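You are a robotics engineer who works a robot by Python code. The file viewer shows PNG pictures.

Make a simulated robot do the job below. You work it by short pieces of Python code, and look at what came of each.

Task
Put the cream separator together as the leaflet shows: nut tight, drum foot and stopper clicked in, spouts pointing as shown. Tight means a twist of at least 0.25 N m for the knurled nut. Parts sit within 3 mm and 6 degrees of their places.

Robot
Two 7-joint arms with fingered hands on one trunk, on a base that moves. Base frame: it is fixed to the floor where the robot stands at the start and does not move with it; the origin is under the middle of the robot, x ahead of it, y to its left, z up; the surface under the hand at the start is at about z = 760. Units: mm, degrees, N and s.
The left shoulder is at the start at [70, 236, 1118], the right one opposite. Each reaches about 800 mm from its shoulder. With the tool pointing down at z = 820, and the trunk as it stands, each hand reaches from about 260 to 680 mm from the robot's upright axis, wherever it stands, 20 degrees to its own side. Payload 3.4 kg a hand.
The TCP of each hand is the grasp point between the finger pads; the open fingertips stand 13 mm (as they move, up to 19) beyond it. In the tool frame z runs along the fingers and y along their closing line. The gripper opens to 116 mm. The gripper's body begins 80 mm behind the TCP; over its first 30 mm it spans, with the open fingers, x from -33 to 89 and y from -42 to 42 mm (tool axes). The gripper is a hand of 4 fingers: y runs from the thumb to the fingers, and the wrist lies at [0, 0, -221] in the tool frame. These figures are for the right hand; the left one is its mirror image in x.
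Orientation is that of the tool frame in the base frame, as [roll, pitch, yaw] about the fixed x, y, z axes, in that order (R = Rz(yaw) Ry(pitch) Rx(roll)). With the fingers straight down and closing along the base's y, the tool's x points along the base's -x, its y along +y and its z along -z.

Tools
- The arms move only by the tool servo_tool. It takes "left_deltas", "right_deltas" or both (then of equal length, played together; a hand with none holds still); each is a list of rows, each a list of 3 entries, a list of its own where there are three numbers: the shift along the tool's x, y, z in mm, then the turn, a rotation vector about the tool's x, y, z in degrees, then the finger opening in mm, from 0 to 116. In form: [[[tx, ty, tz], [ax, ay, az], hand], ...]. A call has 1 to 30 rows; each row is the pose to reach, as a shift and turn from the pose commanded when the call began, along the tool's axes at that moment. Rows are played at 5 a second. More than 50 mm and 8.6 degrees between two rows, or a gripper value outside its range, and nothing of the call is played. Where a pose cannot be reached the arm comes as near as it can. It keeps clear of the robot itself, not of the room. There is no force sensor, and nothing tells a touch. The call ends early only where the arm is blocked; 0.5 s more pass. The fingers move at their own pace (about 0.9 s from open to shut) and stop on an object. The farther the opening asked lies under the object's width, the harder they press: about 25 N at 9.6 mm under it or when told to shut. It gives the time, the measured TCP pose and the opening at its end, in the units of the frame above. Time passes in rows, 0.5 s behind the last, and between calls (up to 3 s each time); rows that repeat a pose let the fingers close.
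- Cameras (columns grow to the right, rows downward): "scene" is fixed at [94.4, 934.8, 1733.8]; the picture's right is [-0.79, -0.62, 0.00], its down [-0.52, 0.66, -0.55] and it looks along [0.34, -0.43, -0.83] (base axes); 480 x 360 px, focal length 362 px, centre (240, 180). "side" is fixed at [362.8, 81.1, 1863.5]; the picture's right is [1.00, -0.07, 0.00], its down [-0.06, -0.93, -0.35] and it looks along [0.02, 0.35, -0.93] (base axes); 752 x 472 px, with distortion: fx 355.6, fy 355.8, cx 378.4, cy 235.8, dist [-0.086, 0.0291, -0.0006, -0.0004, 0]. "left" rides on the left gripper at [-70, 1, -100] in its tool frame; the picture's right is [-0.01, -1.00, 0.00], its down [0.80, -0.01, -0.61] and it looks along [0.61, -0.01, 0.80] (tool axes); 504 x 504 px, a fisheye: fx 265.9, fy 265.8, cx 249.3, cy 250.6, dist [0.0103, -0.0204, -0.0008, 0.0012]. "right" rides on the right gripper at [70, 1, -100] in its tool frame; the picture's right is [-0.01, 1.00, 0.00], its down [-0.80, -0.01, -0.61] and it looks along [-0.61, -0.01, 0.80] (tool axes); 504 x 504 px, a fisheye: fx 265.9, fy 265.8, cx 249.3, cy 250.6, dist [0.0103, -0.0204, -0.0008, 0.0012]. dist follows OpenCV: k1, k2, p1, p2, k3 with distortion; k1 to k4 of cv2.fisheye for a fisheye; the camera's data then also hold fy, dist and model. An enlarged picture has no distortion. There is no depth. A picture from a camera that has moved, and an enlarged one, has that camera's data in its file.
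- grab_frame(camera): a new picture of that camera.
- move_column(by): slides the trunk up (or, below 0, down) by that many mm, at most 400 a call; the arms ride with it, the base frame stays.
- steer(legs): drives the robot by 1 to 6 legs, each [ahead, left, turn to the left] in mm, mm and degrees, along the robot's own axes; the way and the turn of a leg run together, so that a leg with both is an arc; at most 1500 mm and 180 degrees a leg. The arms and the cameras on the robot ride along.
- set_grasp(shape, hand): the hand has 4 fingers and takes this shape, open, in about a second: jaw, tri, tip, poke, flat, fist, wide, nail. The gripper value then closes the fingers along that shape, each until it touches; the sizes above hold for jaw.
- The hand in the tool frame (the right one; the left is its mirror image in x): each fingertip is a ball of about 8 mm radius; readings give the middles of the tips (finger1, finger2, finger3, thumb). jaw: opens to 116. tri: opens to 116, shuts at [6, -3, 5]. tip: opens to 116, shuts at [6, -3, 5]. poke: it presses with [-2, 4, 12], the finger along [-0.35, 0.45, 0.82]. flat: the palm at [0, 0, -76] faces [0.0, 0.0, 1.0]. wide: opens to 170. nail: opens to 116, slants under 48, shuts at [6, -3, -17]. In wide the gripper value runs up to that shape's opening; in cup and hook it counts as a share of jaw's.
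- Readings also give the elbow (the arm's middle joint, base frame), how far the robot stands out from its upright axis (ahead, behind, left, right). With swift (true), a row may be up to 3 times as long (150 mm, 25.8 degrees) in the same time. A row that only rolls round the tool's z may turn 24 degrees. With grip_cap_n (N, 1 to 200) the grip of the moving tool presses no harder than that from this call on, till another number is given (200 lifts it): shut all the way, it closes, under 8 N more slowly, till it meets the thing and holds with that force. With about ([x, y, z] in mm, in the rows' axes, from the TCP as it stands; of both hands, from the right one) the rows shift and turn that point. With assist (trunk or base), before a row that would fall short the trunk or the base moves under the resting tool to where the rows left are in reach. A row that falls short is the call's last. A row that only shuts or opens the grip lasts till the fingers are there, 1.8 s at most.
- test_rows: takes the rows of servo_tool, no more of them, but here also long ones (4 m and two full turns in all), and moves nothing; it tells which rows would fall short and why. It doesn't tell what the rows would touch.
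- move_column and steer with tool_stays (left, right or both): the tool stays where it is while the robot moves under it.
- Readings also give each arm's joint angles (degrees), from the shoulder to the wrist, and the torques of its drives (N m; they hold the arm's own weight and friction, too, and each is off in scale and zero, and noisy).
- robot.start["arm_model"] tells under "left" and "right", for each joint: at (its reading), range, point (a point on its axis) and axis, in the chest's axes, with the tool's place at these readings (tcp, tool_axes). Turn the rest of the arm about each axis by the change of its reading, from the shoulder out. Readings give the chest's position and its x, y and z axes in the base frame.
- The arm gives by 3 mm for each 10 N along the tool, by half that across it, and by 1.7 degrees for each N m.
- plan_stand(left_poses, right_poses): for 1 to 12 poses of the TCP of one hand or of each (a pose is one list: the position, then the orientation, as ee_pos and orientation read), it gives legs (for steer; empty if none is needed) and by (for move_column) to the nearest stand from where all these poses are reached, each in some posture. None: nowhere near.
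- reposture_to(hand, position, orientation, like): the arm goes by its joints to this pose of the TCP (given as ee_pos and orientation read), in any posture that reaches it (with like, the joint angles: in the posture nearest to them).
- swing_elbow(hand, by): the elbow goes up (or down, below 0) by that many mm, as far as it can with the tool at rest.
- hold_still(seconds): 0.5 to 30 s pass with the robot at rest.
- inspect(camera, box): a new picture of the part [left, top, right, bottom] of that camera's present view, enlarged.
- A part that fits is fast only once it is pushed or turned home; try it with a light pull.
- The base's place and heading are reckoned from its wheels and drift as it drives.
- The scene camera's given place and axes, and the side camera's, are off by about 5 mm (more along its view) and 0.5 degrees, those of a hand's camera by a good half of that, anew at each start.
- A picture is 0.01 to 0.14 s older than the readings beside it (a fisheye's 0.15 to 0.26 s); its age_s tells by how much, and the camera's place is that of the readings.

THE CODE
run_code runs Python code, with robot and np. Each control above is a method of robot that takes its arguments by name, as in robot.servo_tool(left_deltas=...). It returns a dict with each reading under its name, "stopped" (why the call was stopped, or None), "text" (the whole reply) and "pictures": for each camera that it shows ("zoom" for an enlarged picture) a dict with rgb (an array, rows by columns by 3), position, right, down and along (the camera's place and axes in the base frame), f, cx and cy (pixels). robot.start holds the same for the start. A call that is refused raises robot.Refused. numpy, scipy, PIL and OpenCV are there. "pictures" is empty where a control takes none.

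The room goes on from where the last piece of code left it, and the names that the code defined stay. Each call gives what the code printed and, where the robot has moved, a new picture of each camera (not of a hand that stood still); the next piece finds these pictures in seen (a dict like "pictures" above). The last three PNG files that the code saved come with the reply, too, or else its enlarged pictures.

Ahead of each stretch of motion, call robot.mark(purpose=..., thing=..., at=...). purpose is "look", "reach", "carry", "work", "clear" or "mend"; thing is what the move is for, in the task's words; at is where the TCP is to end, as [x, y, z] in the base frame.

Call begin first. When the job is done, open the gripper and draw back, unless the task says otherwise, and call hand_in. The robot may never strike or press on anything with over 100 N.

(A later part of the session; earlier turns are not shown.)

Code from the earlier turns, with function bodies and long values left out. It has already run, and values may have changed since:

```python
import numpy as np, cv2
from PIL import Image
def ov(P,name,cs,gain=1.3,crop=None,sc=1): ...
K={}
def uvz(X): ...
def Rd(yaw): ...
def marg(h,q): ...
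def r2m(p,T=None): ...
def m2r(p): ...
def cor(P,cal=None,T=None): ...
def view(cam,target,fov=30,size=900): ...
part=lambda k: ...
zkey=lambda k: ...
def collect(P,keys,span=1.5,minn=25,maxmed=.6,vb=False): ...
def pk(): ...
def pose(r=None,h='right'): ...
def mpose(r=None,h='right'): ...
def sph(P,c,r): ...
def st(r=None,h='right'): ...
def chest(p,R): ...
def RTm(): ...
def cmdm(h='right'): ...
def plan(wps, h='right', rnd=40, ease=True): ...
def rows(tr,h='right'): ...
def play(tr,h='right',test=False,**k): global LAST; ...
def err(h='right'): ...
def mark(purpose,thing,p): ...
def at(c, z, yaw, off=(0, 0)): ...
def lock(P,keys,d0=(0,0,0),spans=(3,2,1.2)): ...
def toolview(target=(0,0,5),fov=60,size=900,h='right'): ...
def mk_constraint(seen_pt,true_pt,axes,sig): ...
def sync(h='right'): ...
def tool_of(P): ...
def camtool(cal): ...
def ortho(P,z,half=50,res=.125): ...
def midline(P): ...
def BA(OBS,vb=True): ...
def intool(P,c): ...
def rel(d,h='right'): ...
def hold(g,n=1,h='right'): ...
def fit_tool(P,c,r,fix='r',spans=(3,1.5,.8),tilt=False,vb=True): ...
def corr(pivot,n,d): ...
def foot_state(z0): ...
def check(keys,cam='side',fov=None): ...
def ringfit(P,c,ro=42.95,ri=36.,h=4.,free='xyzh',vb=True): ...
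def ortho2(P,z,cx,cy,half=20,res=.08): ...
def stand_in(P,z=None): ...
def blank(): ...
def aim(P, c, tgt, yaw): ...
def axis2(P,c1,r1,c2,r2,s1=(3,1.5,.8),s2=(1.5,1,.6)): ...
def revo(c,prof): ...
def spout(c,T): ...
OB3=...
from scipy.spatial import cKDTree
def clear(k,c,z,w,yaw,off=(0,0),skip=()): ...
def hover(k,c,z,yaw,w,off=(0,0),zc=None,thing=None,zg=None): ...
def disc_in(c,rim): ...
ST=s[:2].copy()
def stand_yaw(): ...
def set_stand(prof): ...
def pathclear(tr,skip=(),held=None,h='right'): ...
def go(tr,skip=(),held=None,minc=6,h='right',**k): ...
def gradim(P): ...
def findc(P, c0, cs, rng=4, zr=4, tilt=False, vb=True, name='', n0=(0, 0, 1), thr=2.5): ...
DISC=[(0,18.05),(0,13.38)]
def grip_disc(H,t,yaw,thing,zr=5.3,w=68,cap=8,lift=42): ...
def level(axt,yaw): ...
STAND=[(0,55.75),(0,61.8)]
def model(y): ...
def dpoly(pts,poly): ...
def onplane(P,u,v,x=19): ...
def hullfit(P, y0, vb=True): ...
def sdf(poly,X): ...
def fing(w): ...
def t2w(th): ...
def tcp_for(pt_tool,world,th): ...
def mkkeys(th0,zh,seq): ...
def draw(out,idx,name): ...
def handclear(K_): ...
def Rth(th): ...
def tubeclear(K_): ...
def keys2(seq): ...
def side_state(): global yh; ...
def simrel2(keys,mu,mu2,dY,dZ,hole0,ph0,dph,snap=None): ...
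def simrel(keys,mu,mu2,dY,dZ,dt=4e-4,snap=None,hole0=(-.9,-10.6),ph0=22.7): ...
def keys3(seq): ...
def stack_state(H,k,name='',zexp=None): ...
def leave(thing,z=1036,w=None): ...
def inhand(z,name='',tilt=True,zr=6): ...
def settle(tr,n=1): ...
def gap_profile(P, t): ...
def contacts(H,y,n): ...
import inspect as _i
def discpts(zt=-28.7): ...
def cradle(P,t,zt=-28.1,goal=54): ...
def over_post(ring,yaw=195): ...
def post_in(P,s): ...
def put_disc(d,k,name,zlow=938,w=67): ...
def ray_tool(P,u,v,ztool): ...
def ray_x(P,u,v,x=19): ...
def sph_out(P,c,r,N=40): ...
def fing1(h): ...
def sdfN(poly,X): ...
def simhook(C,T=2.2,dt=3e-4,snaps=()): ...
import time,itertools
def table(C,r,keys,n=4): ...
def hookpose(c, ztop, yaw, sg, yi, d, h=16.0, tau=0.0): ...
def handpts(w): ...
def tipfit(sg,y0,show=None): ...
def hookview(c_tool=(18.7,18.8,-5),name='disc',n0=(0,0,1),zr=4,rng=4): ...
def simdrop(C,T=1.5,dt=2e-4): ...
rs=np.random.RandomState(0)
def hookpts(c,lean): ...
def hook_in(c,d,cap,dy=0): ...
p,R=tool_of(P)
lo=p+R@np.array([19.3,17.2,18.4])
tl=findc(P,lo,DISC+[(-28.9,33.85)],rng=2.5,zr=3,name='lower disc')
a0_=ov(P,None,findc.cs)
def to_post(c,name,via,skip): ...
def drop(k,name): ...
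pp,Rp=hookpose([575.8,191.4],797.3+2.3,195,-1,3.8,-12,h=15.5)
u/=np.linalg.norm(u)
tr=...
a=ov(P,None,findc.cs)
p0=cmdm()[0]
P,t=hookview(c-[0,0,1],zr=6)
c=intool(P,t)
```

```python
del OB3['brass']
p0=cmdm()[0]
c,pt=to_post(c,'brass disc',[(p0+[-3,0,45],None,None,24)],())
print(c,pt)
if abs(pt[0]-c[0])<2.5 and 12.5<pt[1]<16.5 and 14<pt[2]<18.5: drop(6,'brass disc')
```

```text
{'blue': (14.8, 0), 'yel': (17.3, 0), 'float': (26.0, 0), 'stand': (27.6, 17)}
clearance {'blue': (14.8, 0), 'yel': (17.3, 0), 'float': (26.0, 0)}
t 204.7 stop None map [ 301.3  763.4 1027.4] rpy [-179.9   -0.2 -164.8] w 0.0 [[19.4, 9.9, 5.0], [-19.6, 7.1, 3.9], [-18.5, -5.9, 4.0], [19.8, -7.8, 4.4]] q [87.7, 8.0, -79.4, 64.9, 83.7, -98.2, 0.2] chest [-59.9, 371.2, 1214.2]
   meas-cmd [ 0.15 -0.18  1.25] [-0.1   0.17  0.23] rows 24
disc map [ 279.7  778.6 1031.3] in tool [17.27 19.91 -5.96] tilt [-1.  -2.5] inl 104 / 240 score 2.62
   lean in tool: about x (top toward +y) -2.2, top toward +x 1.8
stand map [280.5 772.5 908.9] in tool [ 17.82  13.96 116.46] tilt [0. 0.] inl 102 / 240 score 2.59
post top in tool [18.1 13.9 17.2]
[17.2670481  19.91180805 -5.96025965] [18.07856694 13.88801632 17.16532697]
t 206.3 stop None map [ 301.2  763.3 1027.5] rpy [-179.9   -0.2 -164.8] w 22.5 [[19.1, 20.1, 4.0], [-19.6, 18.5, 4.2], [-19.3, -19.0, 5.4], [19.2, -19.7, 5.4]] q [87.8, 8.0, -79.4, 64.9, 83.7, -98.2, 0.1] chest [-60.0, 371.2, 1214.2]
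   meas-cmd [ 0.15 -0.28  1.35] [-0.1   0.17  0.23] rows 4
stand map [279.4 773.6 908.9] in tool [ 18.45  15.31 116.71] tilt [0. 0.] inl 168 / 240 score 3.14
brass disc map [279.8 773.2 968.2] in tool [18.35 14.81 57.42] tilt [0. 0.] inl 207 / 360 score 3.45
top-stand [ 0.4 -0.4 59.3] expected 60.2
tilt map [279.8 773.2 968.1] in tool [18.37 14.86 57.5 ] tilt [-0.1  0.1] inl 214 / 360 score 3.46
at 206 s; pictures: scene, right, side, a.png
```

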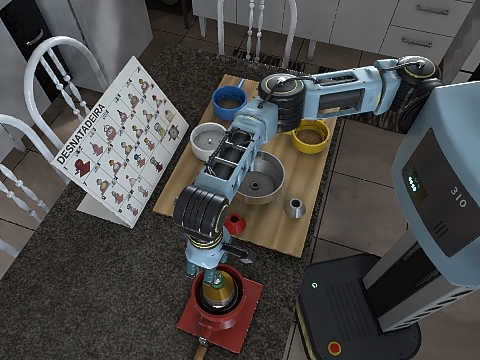

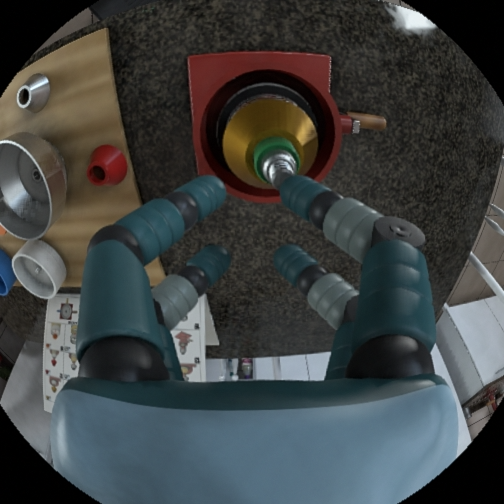

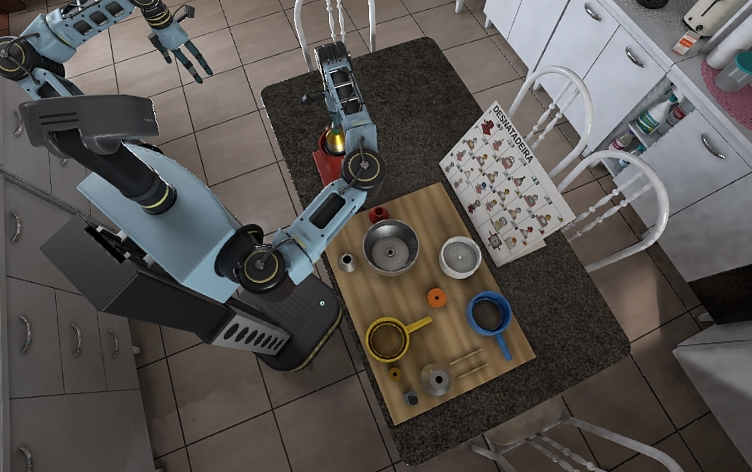

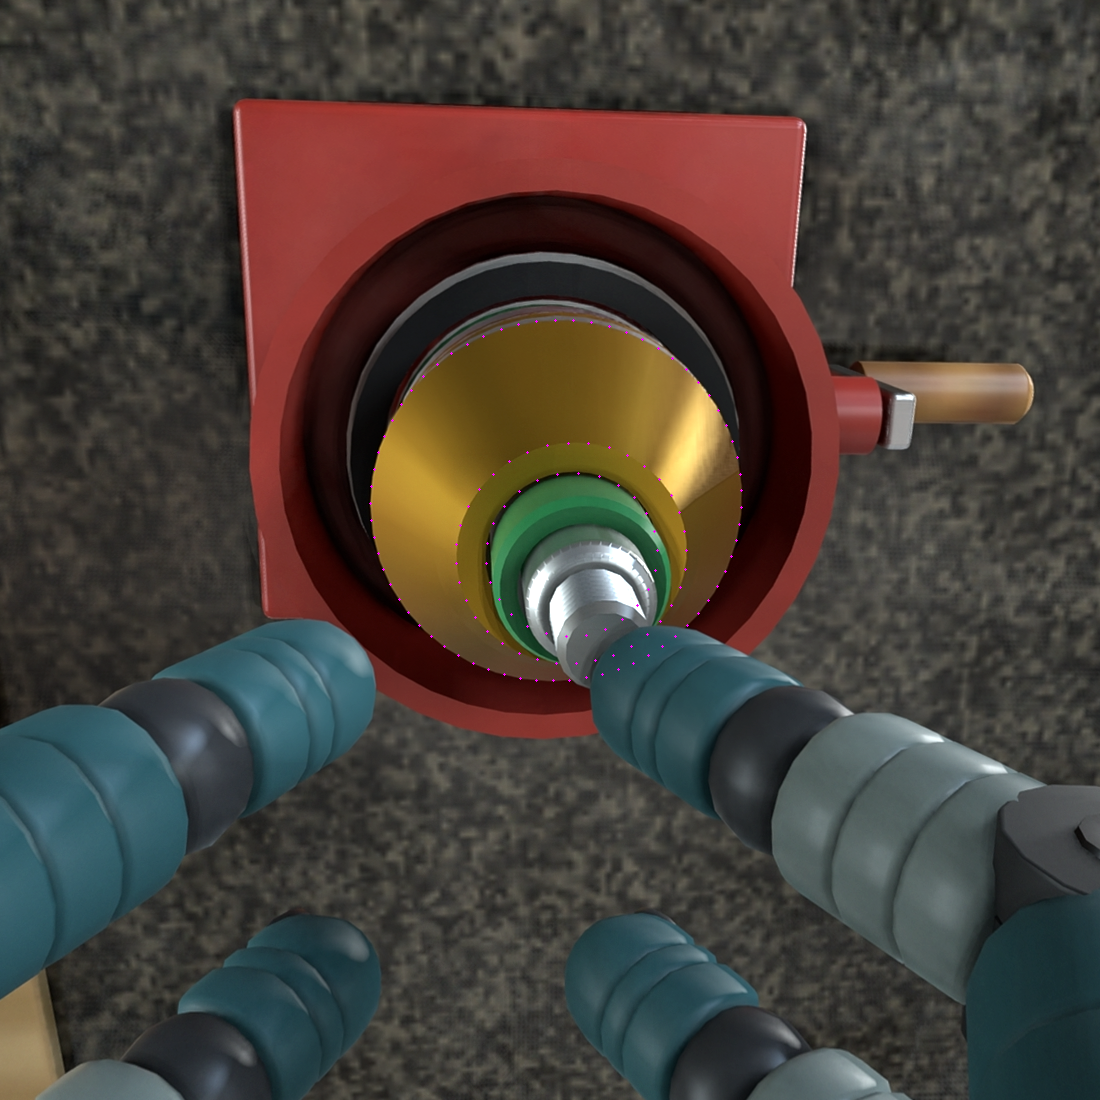

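```python
p0=cmdm()[0];pp,Rp=hookpose([285,415.4],797.3+2.0,193,-1,3.8,-12,h=15.5)
mark('reach','steel disc',pp-[0,0,22])
tr=plan([(p0+[0,-12,14],None,20,20),(np.r_[pp[0]-5,p0[1]-115,1040],None,15,44),(np.r_[pp[0]-8,pp[1]+30,880],193,15,44),(pp+[-3,0,28],193,15,26),(pp,193,15,14)],rnd=[8,40,20,8])
go(settle(tr,2),skip=('steel',),minc=3.5)
P,t=hookview((19,19,17),'steel top',zr=5,rng=6);c=intool(P,t)
assert abs(c[0]-18.8)<4 and abs(c[1]-19.5)<4
P,t,c=hook_in(c,10.3,4,dy=-.7)
a=ov(P,None,findc.cs);Image.fromarray(a).save('a.png')
assert 8<5.3-c[2]<13
play(hold(2,2),grip_cap_n=4)
p0=cmdm()[0]
mark('carry','steel disc',np.r_[ST[:2],1026])
play(plan([(p0+[-1,0,20],None,None,8)]))
P,t=hookview(c-[0,0,2],zr=6,n0=(.03,-.12,1));c=intool(P,t)
Image.fromarray(np.hstack([a,ov(P,None,findc.cs)])).save('a.png')
```

```text
clearance {'stand': (7.6, 0), 'tank': (8.7, 14)}
t 210.5 stop None map [308.3 400.8 817.1] rpy [ 1.800e+02 -1.000e-01 -1.669e+02] w 13.9 [[19.2, 15.1, 4.3], [-19.0, 14.5, 4.6], [-18.5, -16.5, 4.9], [18.5, -15.5, 4.7]] q [52.1, 78.4, -94.1, 137.3, 52.7, -69.1, 12.3] chest [-59.6, 369.4, 1214.5]
   meas-cmd [ 0.28 -0.13  0.46] [0.03 0.1  0.13] rows 17
steel top map [285.1 417.3 798.9] in tool [19.72 20.62 17.67] tilt [-0.3 -0.6] inl 160 / 240 score 3.17
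   lean in tool: about x (top toward +y) -0.4, top toward +x 0.5
t 211.8 stop None map [308.1 400.6 794.2] rpy [ 1.800e+02 -1.000e-01 -1.669e+02] w 13.9 [[19.2, 15.1, 4.3], [-19.0, 14.5, 4.6], [-18.5, -16.5, 4.9], [18.5, -15.5, 4.7]] q [49.7, 75.9, -95.4, 133.9, 49.6, -66.8, 13.1] chest [-59.5, 369.4, 1214.5]
   meas-cmd [ 1.03 -0.35  0.24] [0.03 0.1  0.13] rows 6
disc map [284.7 415.1 797.3] in tool [18.66 18.73 -3.52] tilt [-0.4  0.5] inl 177 / 240 score 3.05
   lean in tool: about x (top toward +y) 0.5, top toward +x 0.5
depth 8.820537699624367
t 213.0 stop None map [308.1 400.6 794.2] rpy [ 1.800e+02 -1.000e-01 -1.669e+02] w 1.2 [[19.0, 9.9, 3.8], [-18.5, 5.4, 4.4], [-19.2, -6.8, 3.5], [19.3, -8.0, 3.9]] q [49.7, 75.9, -95.4, 134.0, 49.6, -66.8, 13.1] chest [-59.6, 369.4, 1214.5]
   meas-cmd [ 1.03 -0.35  0.24] [0.03 0.1  0.13] rows 2
t 214.2 stop None map [306.6 400.7 813.9] rpy [ 180.     0.  -166.9] w 1.3 [[18.5, 9.4, 4.9], [-18.5, 5.4, 4.4], [-19.2, -6.8, 3.5], [19.3, -8.0, 3.9]] q [51.1, 78.0, -93.8, 137.2, 51.9, -69.0, 12.8] chest [-59.5, 369.4, 1214.5]
   meas-cmd [ 0.53 -0.22 -0.06] [0.05 0.   0.13] rows 4
disc map [282.6 414.7 821.7] in tool [ 20.2   19.9  -10.59] tilt [ 2.1 -9.9] inl 151 / 240 score 2.49
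   lean in tool: about x (top toward +y) -9.9, top toward +x 0.2
at 214 s; pictures: scene, right, side, a.png
```

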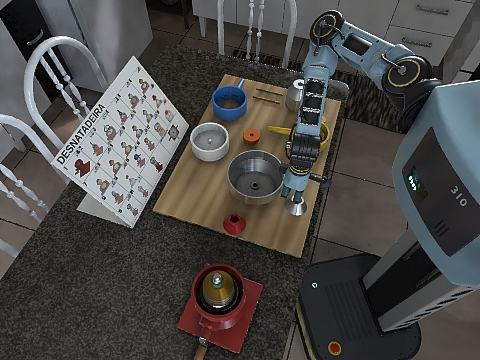

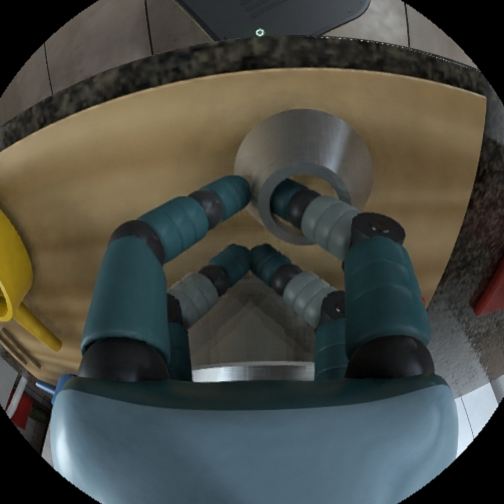

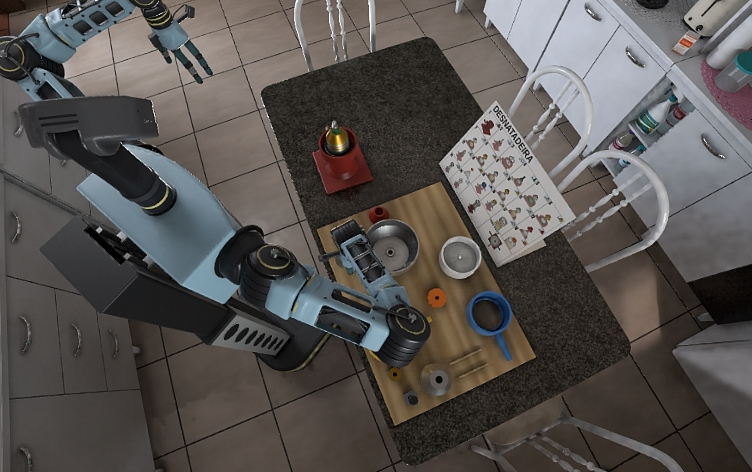

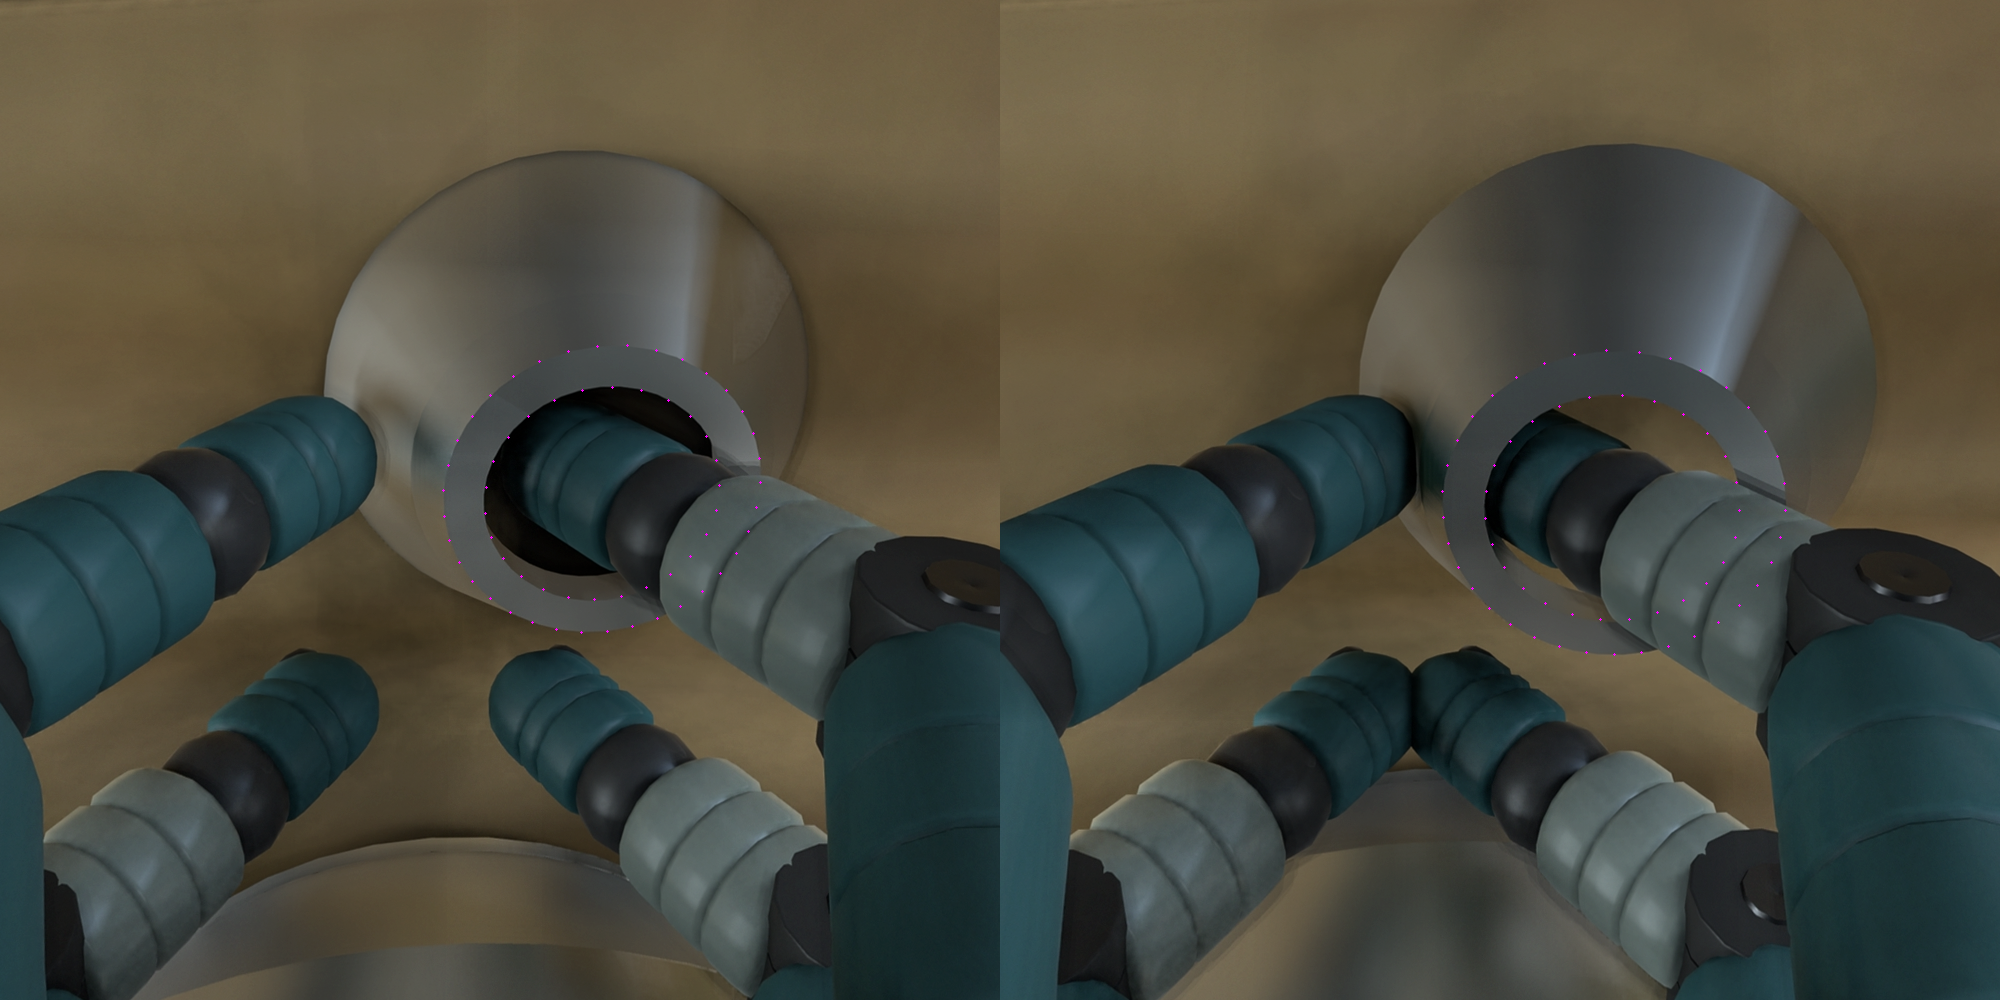

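```python
src=_i.getsource(simdrop).replace('def simdrop(','def simdrop2(').replace('np.radians(-6)','np.radians(-10)').replace('[8.5,28.9-11.5-zc]','[11.5,28.9-14.8-zc]').replace('ball+11.4*ey','ball+10.4*ey').replace('np.full((2,N),11.4)','np.full((2,N),10.4)').replace('aim=11.4+op','aim=10.4+op').replace('wo/2+8-11.4','wo/2+8-10.4')
exec(src)
G=list(itertools.product((22,),(1.5,3.5,5.5,7.5,9.5)));M=16
C=[dict(mu=rs.uniform(.25,.7),mdd=rs.uniform(.25,.6),tau=0,yp=yp+rs.uniform(-1,1),gap=rs.uniform(2,5),wo=wo,sp=rs.uniform(30,65),comp=0,m=rs.choice([.025,.04]),up=0) for wo,yp in G for _ in range(M)]
top,ph=simdrop2(C,T=1.1)
for i,gk in enumerate(G):print(gk,'seated',int((top[i*M:(i+1)*M,1]<-42).sum()),'/',M,np.round(top[i*M:(i+1)*M,1]).astype(int))
del OB3['steel']
p0=cmdm()[0]
c,pt=to_post(c+[0,0,2],'steel disc',[(p0+[-4,2,30],None,None,18),(p0+[-12,25,75],None,None,36)],())
print(c,pt)
```

```text
(22, 1.5) seated 16 / 16 [-53 -53 -53 -53 -53 -53 -53 -53 -53 -53 -53 -53 -53 -53 -53 -53]
(22, 3.5) seated 16 / 16 [-53 -53 -53 -53 -53 -53 -53 -53 -53 -53 -53 -53 -53 -53 -53 -53]
(22, 5.5) seated 16 / 16 [-53 -53 -53 -53 -53 -53 -53 -53 -53 -53 -53 -53 -53 -53 -53 -53]
(22, 7.5) seated 16 / 16 [-53 -53 -53 -53 -53 -53 -53 -53 -53 -53 -53 -53 -53 -53 -53 -53]
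(22, 9.5) seated 16 / 16 [-53 -53 -53 -53 -53 -53 -53 -53 -53 -53 -53 -53 -53 -53 -53 -53]
{'tank': (10.1, 0), 'stand': (28.2, 13)}
clearance {'tank': (10.1, 0)}
t 218.6 stop None map [ 301.3  764.7 1026.2] rpy [ 1.800e+02 -1.000e-01 -1.651e+02] w 1.1 [[18.5, 9.4, 4.9], [-18.5, 5.4, 4.4], [-19.2, -6.8, 3.5], [19.3, -8.0, 3.9]] q [87.4, 7.9, -78.9, 65.0, 83.1, -98.2, 0.5] chest [-60.3, 371.5, 1213.6]
   meas-cmd [0.16 1.12 0.05] [ 0.02  0.1  -0.07] rows 19
disc map [ 278.4  779.8 1032.4] in tool [18.39 20.34 -6.96] tilt [ 0.7 -5. ] inl 112 / 240 score 2.54
   lean in tool: about x (top toward +y) -4.9, top toward +x 0.8
stand map [280.  773.7 909.2] in tool [ 18.08  13.76 116.21] tilt [0. 0.] inl 107 / 240 score 2.71
post top in tool [18.4 14.  16.9]
[18.38962404 20.3427601  -6.9638003 ] [18.35212648 14.03827848 16.911714  ]
at 219 s; pictures: scene, right, side, a.png
```

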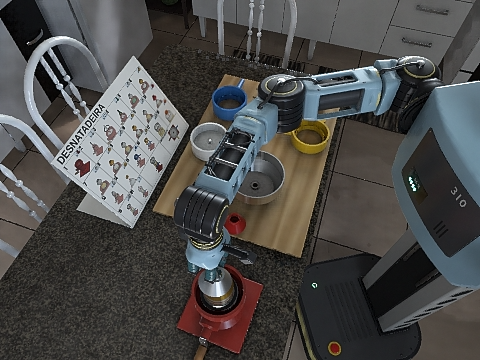

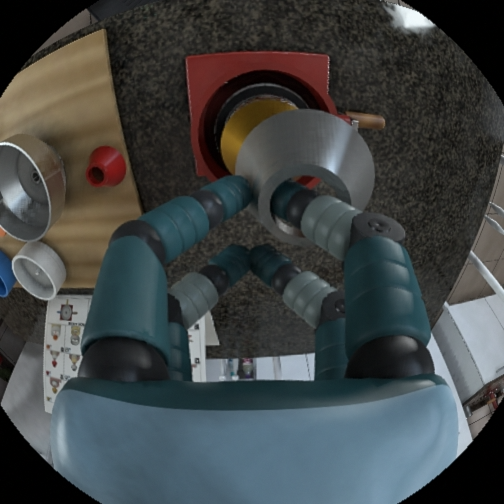

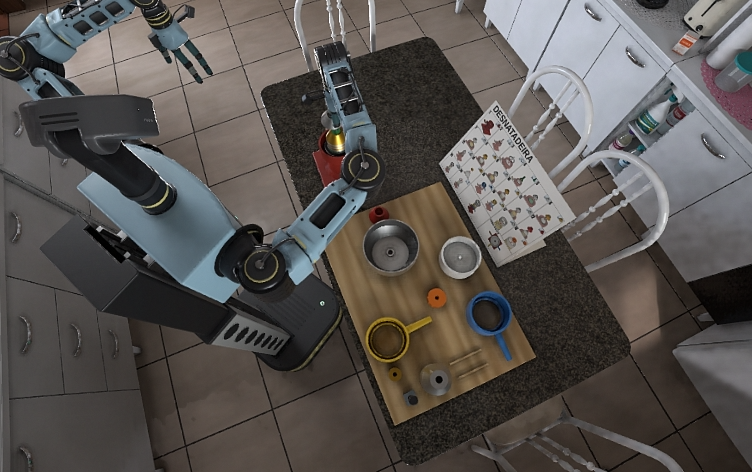

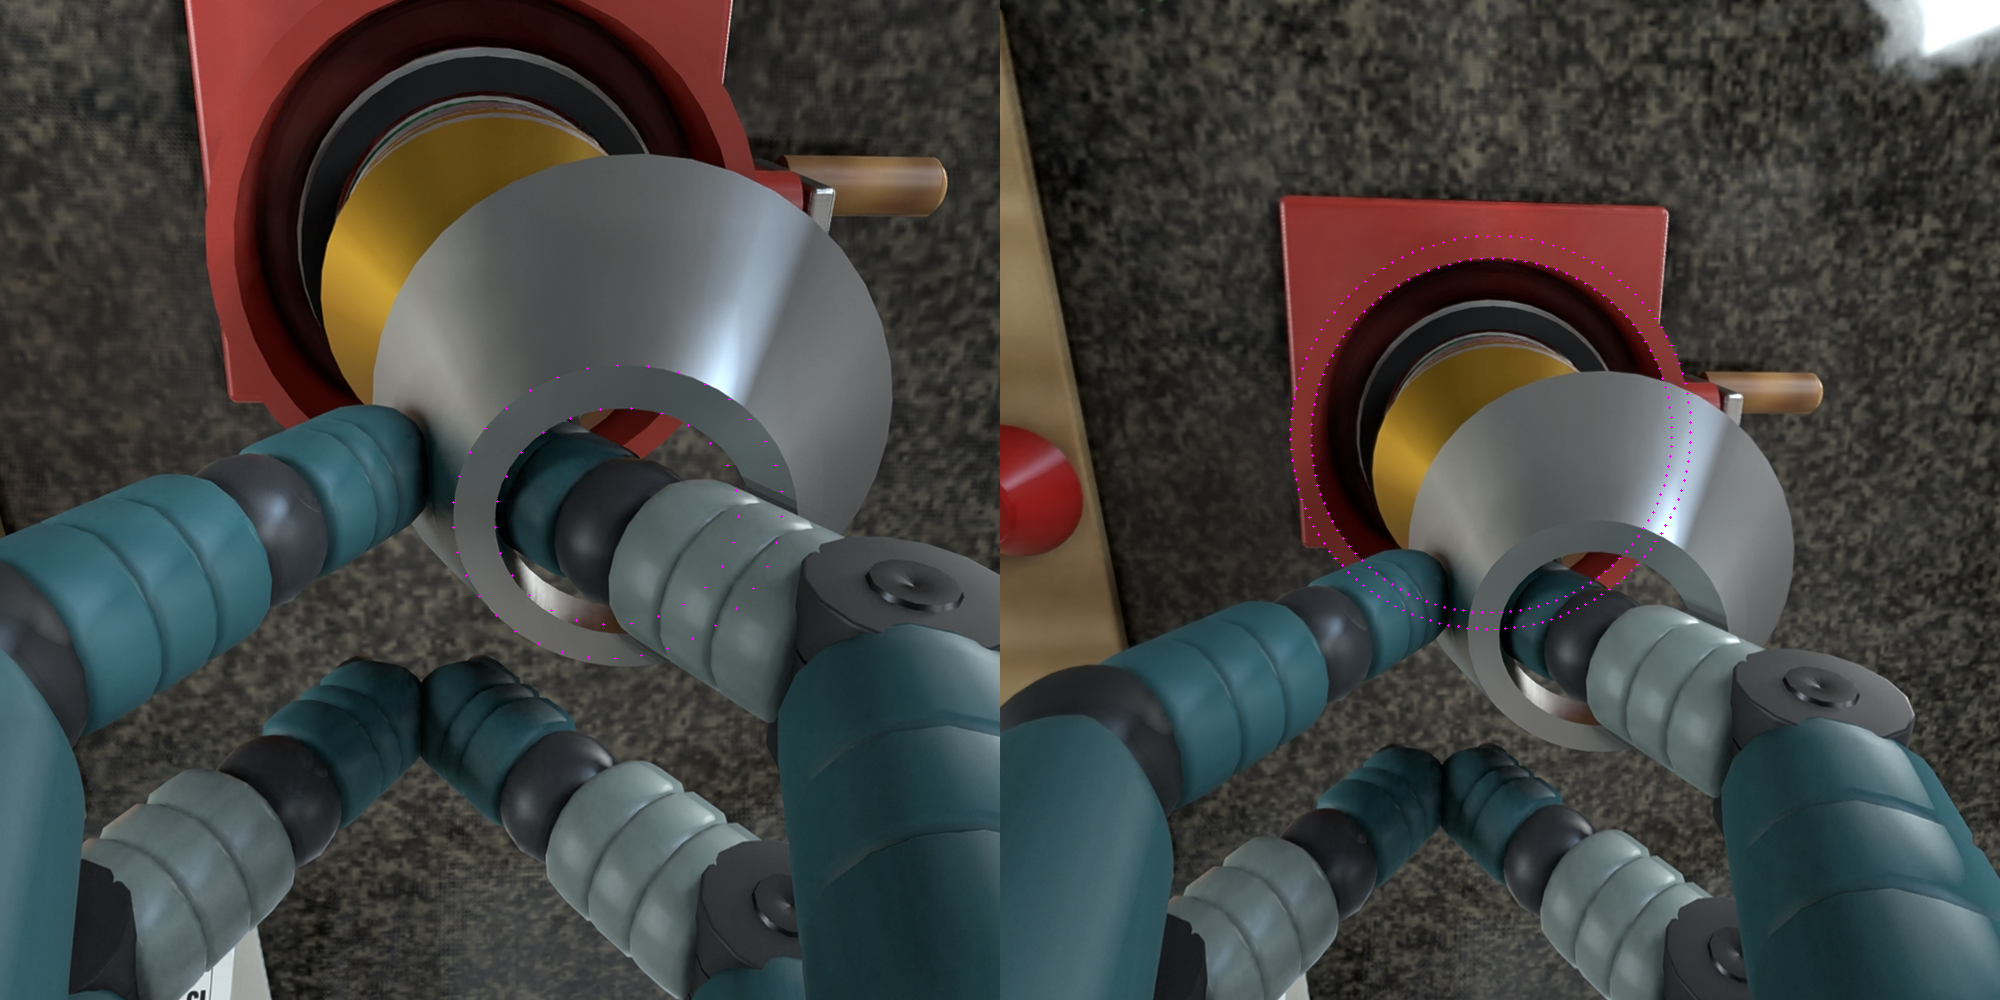

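```python
drop(7,'steel disc')
a=np.array(Image.open('a.png').resize((800,800)))
Pr=view('right',[397.6,568.1,790],16,800);tr_=findc(Pr,[397.6,568.1,803.3],[(0,17.95),(0,13.38),(-34.8,33.85)],rng=5,zr=3,name='red')
cs_=findc.cs+[np.r_[tr_[:3]-[0,0,z],17.95] for z in (6,)]
Ps=view('scene',[397.6,568.1,787],5,800)
Image.fromarray(np.hstack([a,ov(Pr,None,cs_,gain=1.6),ov(Ps,None,[np.r_[397.6,568.1,803.3-z,17.95] for z in (0,6)],gain=1.6)])).save('a.png')
```

```text
t 220.2 stop None map [ 301.3  762.9 1026.5] rpy [ 1.800e+02 -1.000e-01 -1.651e+02] w 22.5 [[18.8, 19.4, 3.9], [-19.1, 19.1, 5.1], [-18.0, -19.0, 4.0], [18.6, -19.5, 3.5]] q [87.4, 8.2, -78.8, 65.6, 83.2, -98.3, 0.7] chest [-60.4, 371.4, 1213.6]
   meas-cmd [ 0.25 -0.68  0.25] [ 0.02  0.1  -0.07] rows 4
stand map [279.1 773.5 909.4] in tool [ 17.64  14.95 116.67] tilt [0. 0.] inl 167 / 240 score 3.12
steel disc map [279.  773.8 975.6] in tool [17.91 15.4  50.49] tilt [0. 0.] inl 238 / 360 score 3.37
top-stand [-0.1  0.2 66.2] expected 67.2
tilt map [279.  773.8 975.6] in tool [17.93 15.46 50.48] tilt [-0.1  0.2] inl 245 / 360 score 3.37
red map [395.8 568.1 804.4] in tool [ -42.76 -213.87  220.83] tilt [0. 0.] inl 286 / 360 score 3.47
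at 220 s; pictures: scene, right, side
```

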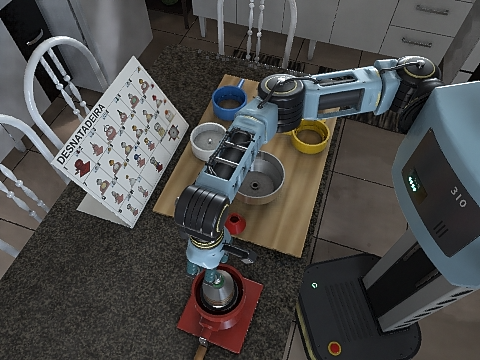

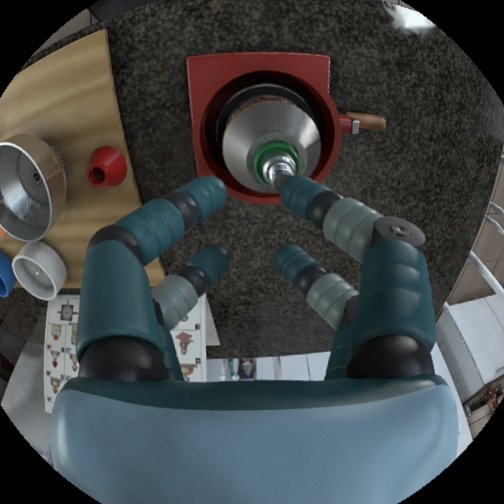

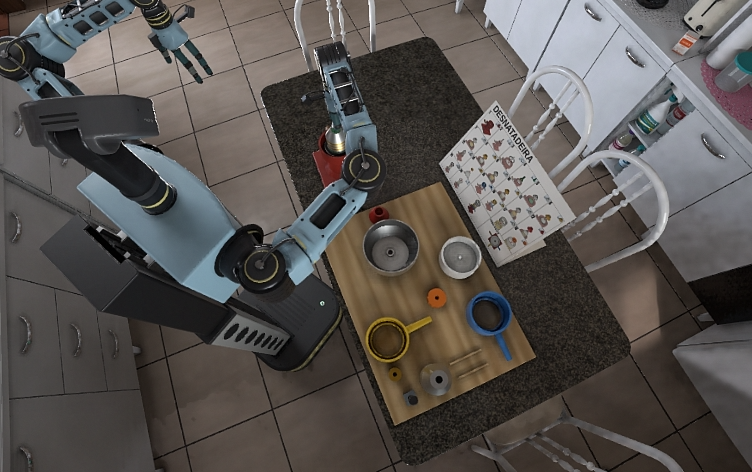

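```python
Pst=view('scene',[280.8,772.9,950],8,800)
Image.fromarray(np.hstack([ov(Pst,None,[],gain=1.6),ov(Pr,None,cs_,gain=1.6),ov(Ps,None,[np.r_[397.6,568.1,803.3-z,17.95] for z in (0,6)],gain=1.6)])).save('b.png')
```

```text
at 220 s; pictures: none, as the robot has not moved
```

```python
Image.fromarray(np.hstack([ov(Pr,None,cs_,gain=1.6),ov(Ps,None,[np.r_[397.6,568.1,803.3-z,17.95] for z in (0,6)],gain=1.6)])).save('a.png')
ov(Pst,'b.png',[],gain=1.6);0
```

```text
at 220 s; pictures: a.png, b.png
```

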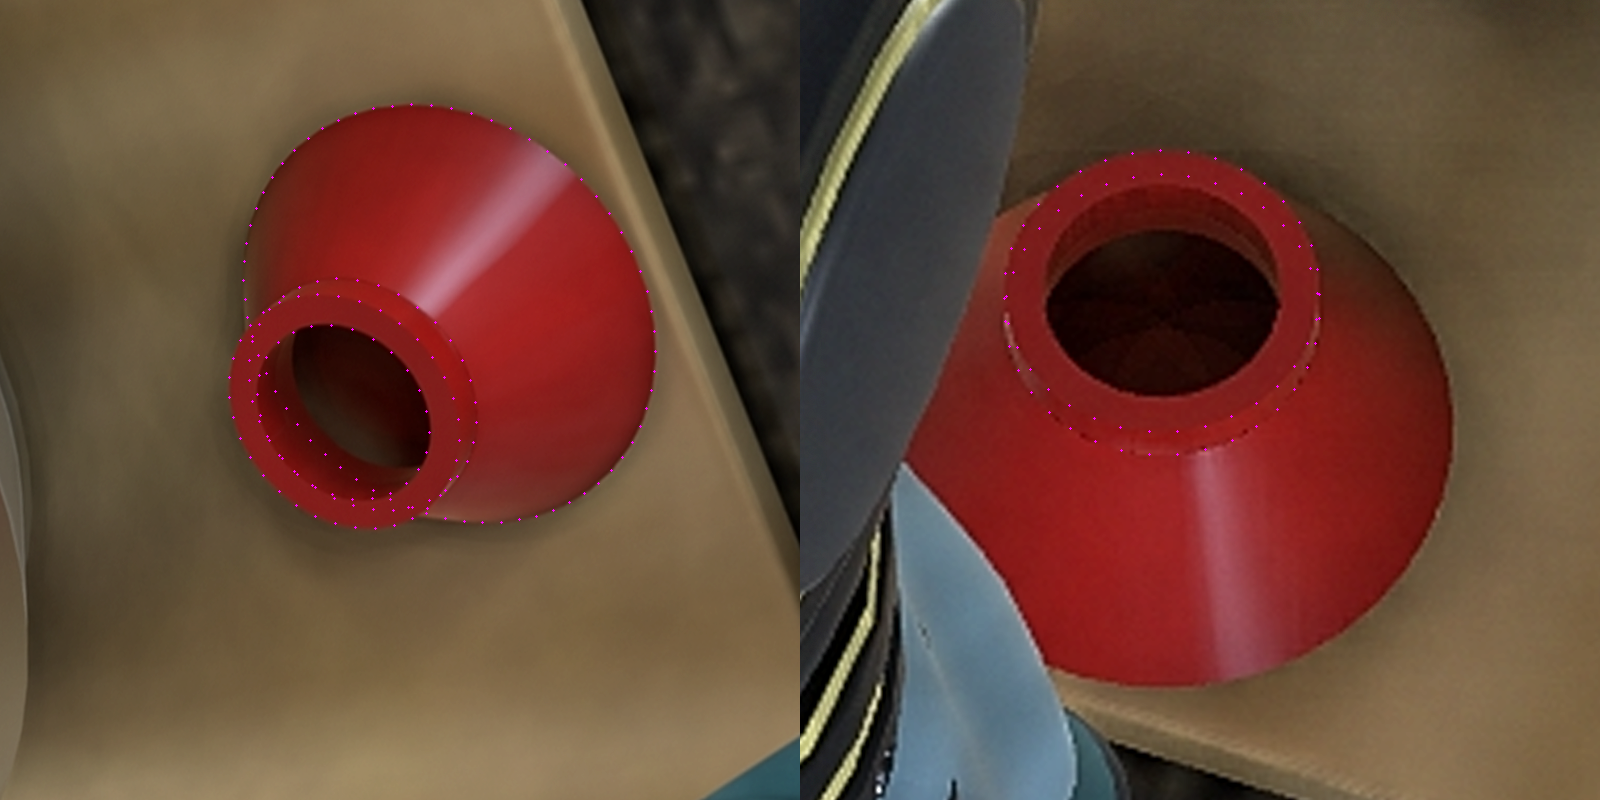

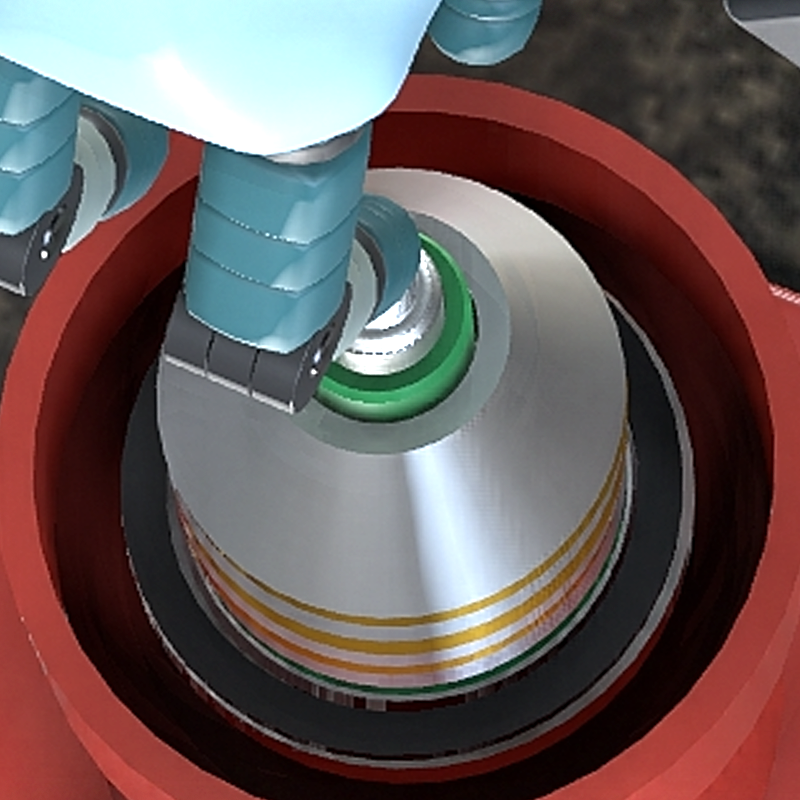

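```python
RC=np.array([397.6,568.1])+[-1.8,.2]
def clr(p,yaw,w,skip):
    S=handpts(w);X=p+np.array([a for a,r in S])@Rd(yaw).T;rr=np.array([r for a,r in S])
    o={n:round(float((cKDTree(v).query(X)[0]-rr).min())) for n,v in OB3.items() if n not in skip};return {k:v for k,v in o.items() if v<35}
for yaw in range(110,300,15):print(yaw,clr(np.r_[397.6,568.1,806],yaw,34,('red',)))
```

```text
110 {'tank': 23}
125 {'tank': 11}
140 {'tank': 0}
155 {'tank': -7}
170 {'tank': -9}
185 {'tank': -6}
200 {'tank': -7}
215 {'tank': -9}
230 {'tank': -6}
245 {'tank': 3}
260 {'tank': 14}
275 {'tank': 26}
290 {'tank': 23}
at 220 s; pictures: none, as the robot has not moved
```

```python
p0=cmdm()[0];u=(RC-p0[:2]);u/=np.linalg.norm(u)
mark('reach','red top disc',np.r_[RC,807])
tr=plan([(p0+np.r_[u*12,14],200,24,20),(np.r_[p0[:2]+u*115,1036],225,34,44),(np.r_[RC+[0,12],890],266,36,44),(np.r_[RC,855],266,36,28),(np.r_[RC,825],266,36,15)],rnd=[8,40,20,8])
go(settle(tr,2),skip=('red',),minc=3.5)
RED=[(0,17.95),(0,13.38)]
def redview(z,zr=5,rng=6,tilt=True):
    P=toolview((0,0,z),55,1000);p,R=tool_of(P);t=findc(P,p+R@[0,0,z],RED,name='red top',tilt=tilt,zr=zr,rng=rng);return P,t
P,t=redview(19);ov(P,'a.png',findc.cs);c=intool(P,t)
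```

```text
clearance {'stand': (7.7, 0), 'tank': (20.8, 15)}
t 223.5 stop None map [396.2 566.4 825.8] rpy [179.5  -0.  -94.2] w 35.7 [[18.7, 25.9, 3.4], [-18.8, 26.4, 4.6], [-19.1, -25.5, 5.5], [19.0, -24.9, 3.9]] q [65.7, 49.6, -89.5, 99.7, 71.4, -75.0, -74.2] chest [-60.2, 370.6, 1215.4]
   meas-cmd [ 0.38 -1.87  0.75] [-0.01  0.48 -0.17] rows 16
red top map [396.9 568.5 802.4] in tool [-0.63 -0.97 22.2 ] tilt [-0.  -0.4] inl 217 / 240 score 3.79
at 224 s; pictures: scene, right, side, a.png
```

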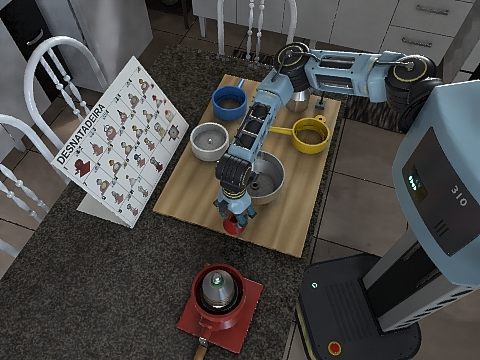

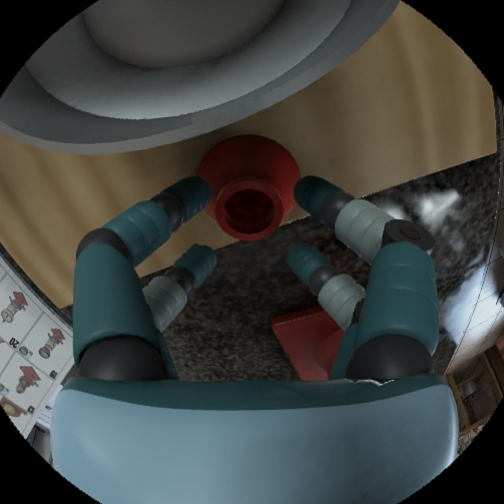

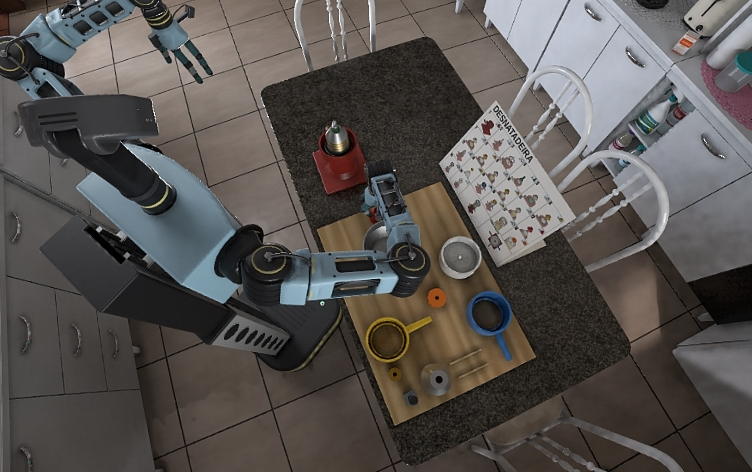

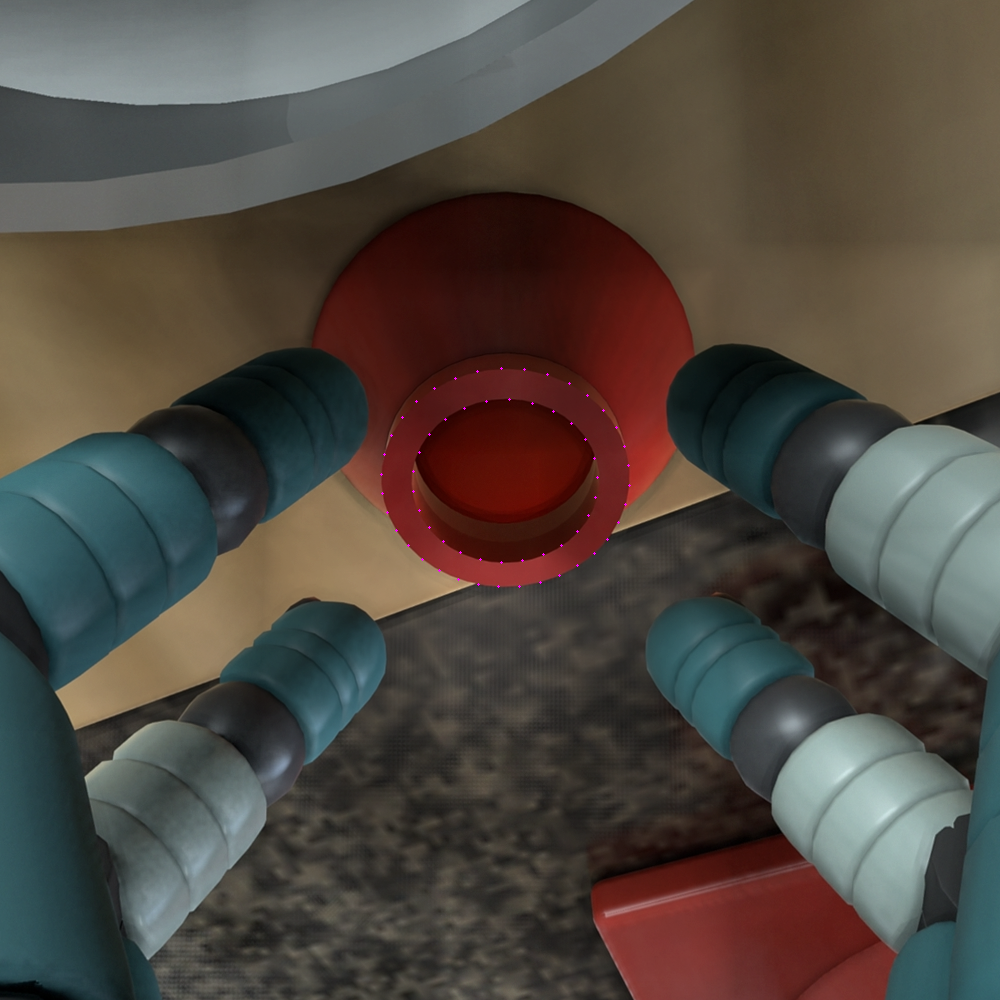

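```python
g=rel([c[0],c[1]-.1,c[2]-2.0])
play(settle(plan([(g,None,28,7)],ease=False),2))
P,t=redview(2.5,zr=4,rng=3);c=intool(P,t);a=ov(P,None,findc.cs);Image.fromarray(a).save('a.png')
assert 0.8<c[2]<3.8
play(hold(8,2),grip_cap_n=4)
p0=cmdm()[0];mark('carry','red top disc',np.r_[ST[:2],993])
play(plan([(p0+[0,0,20],None,None,8)]))
P,t=redview(3,zr=6,rng=3);c=intool(P,t)
Image.fromarray(np.hstack([a,ov(P,None,findc.cs)])).save('a.png')
```

```text
t 224.6 stop None map [397.7 568.6 806.1] rpy [179.6  -0.2 -93.7] w 27.1 [[19.0, 20.6, 3.7], [-19.3, 19.7, 4.5], [-18.8, -21.0, 4.3], [19.0, -22.1, 4.2]] q [63.9, 48.1, -90.2, 96.7, 70.1, -72.9, -75.5] chest [-60.3, 370.6, 1215.4]
   meas-cmd [ 0.79 -0.25  1.25] [-0.22  0.39  0.33] rows 5
red top map [397.  568.  802.6] in tool [0.55 0.53 2.07] tilt [-0.3 -0.2] inl 224 / 240 score 3.76
t 226.3 stop None map [397.7 567.8 806. ] rpy [179.7  -0.  -93.8] w 14.0 [[19.1, 14.8, 3.7], [-19.0, 16.2, 4.9], [-19.3, -15.4, 4.2], [19.2, -13.7, 5.4]] q [63.9, 48.2, -90.2, 96.9, 70.0, -72.9, -75.4] chest [-60.5, 370.4, 1215.4]
   meas-cmd [ 0.78 -1.05  1.15] [-0.03  0.28  0.23] rows 2
t 227.3 stop None map [398.3 568.  824.6] rpy [ 1.796e+02 -1.000e-01 -9.380e+01] w 13.8 [[19.1, 14.8, 3.7], [-19.0, 16.2, 4.9], [-19.3, -15.4, 4.2], [19.2, -13.7, 5.4]] q [65.4, 49.5, -89.1, 99.3, 71.2, -75.1, -75.0] chest [-60.2, 370.6, 1215.4]
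   meas-cmd [ 1.38 -0.84 -0.25] [-0.12  0.39  0.23] rows 3
red top map [396.7 567.6 823.2] in tool [0.4  0.43 0.39] tilt [ 0.9 -0.3] inl 203 / 240 score 3.62
at 227 s; pictures: scene, right, side, a.png
```

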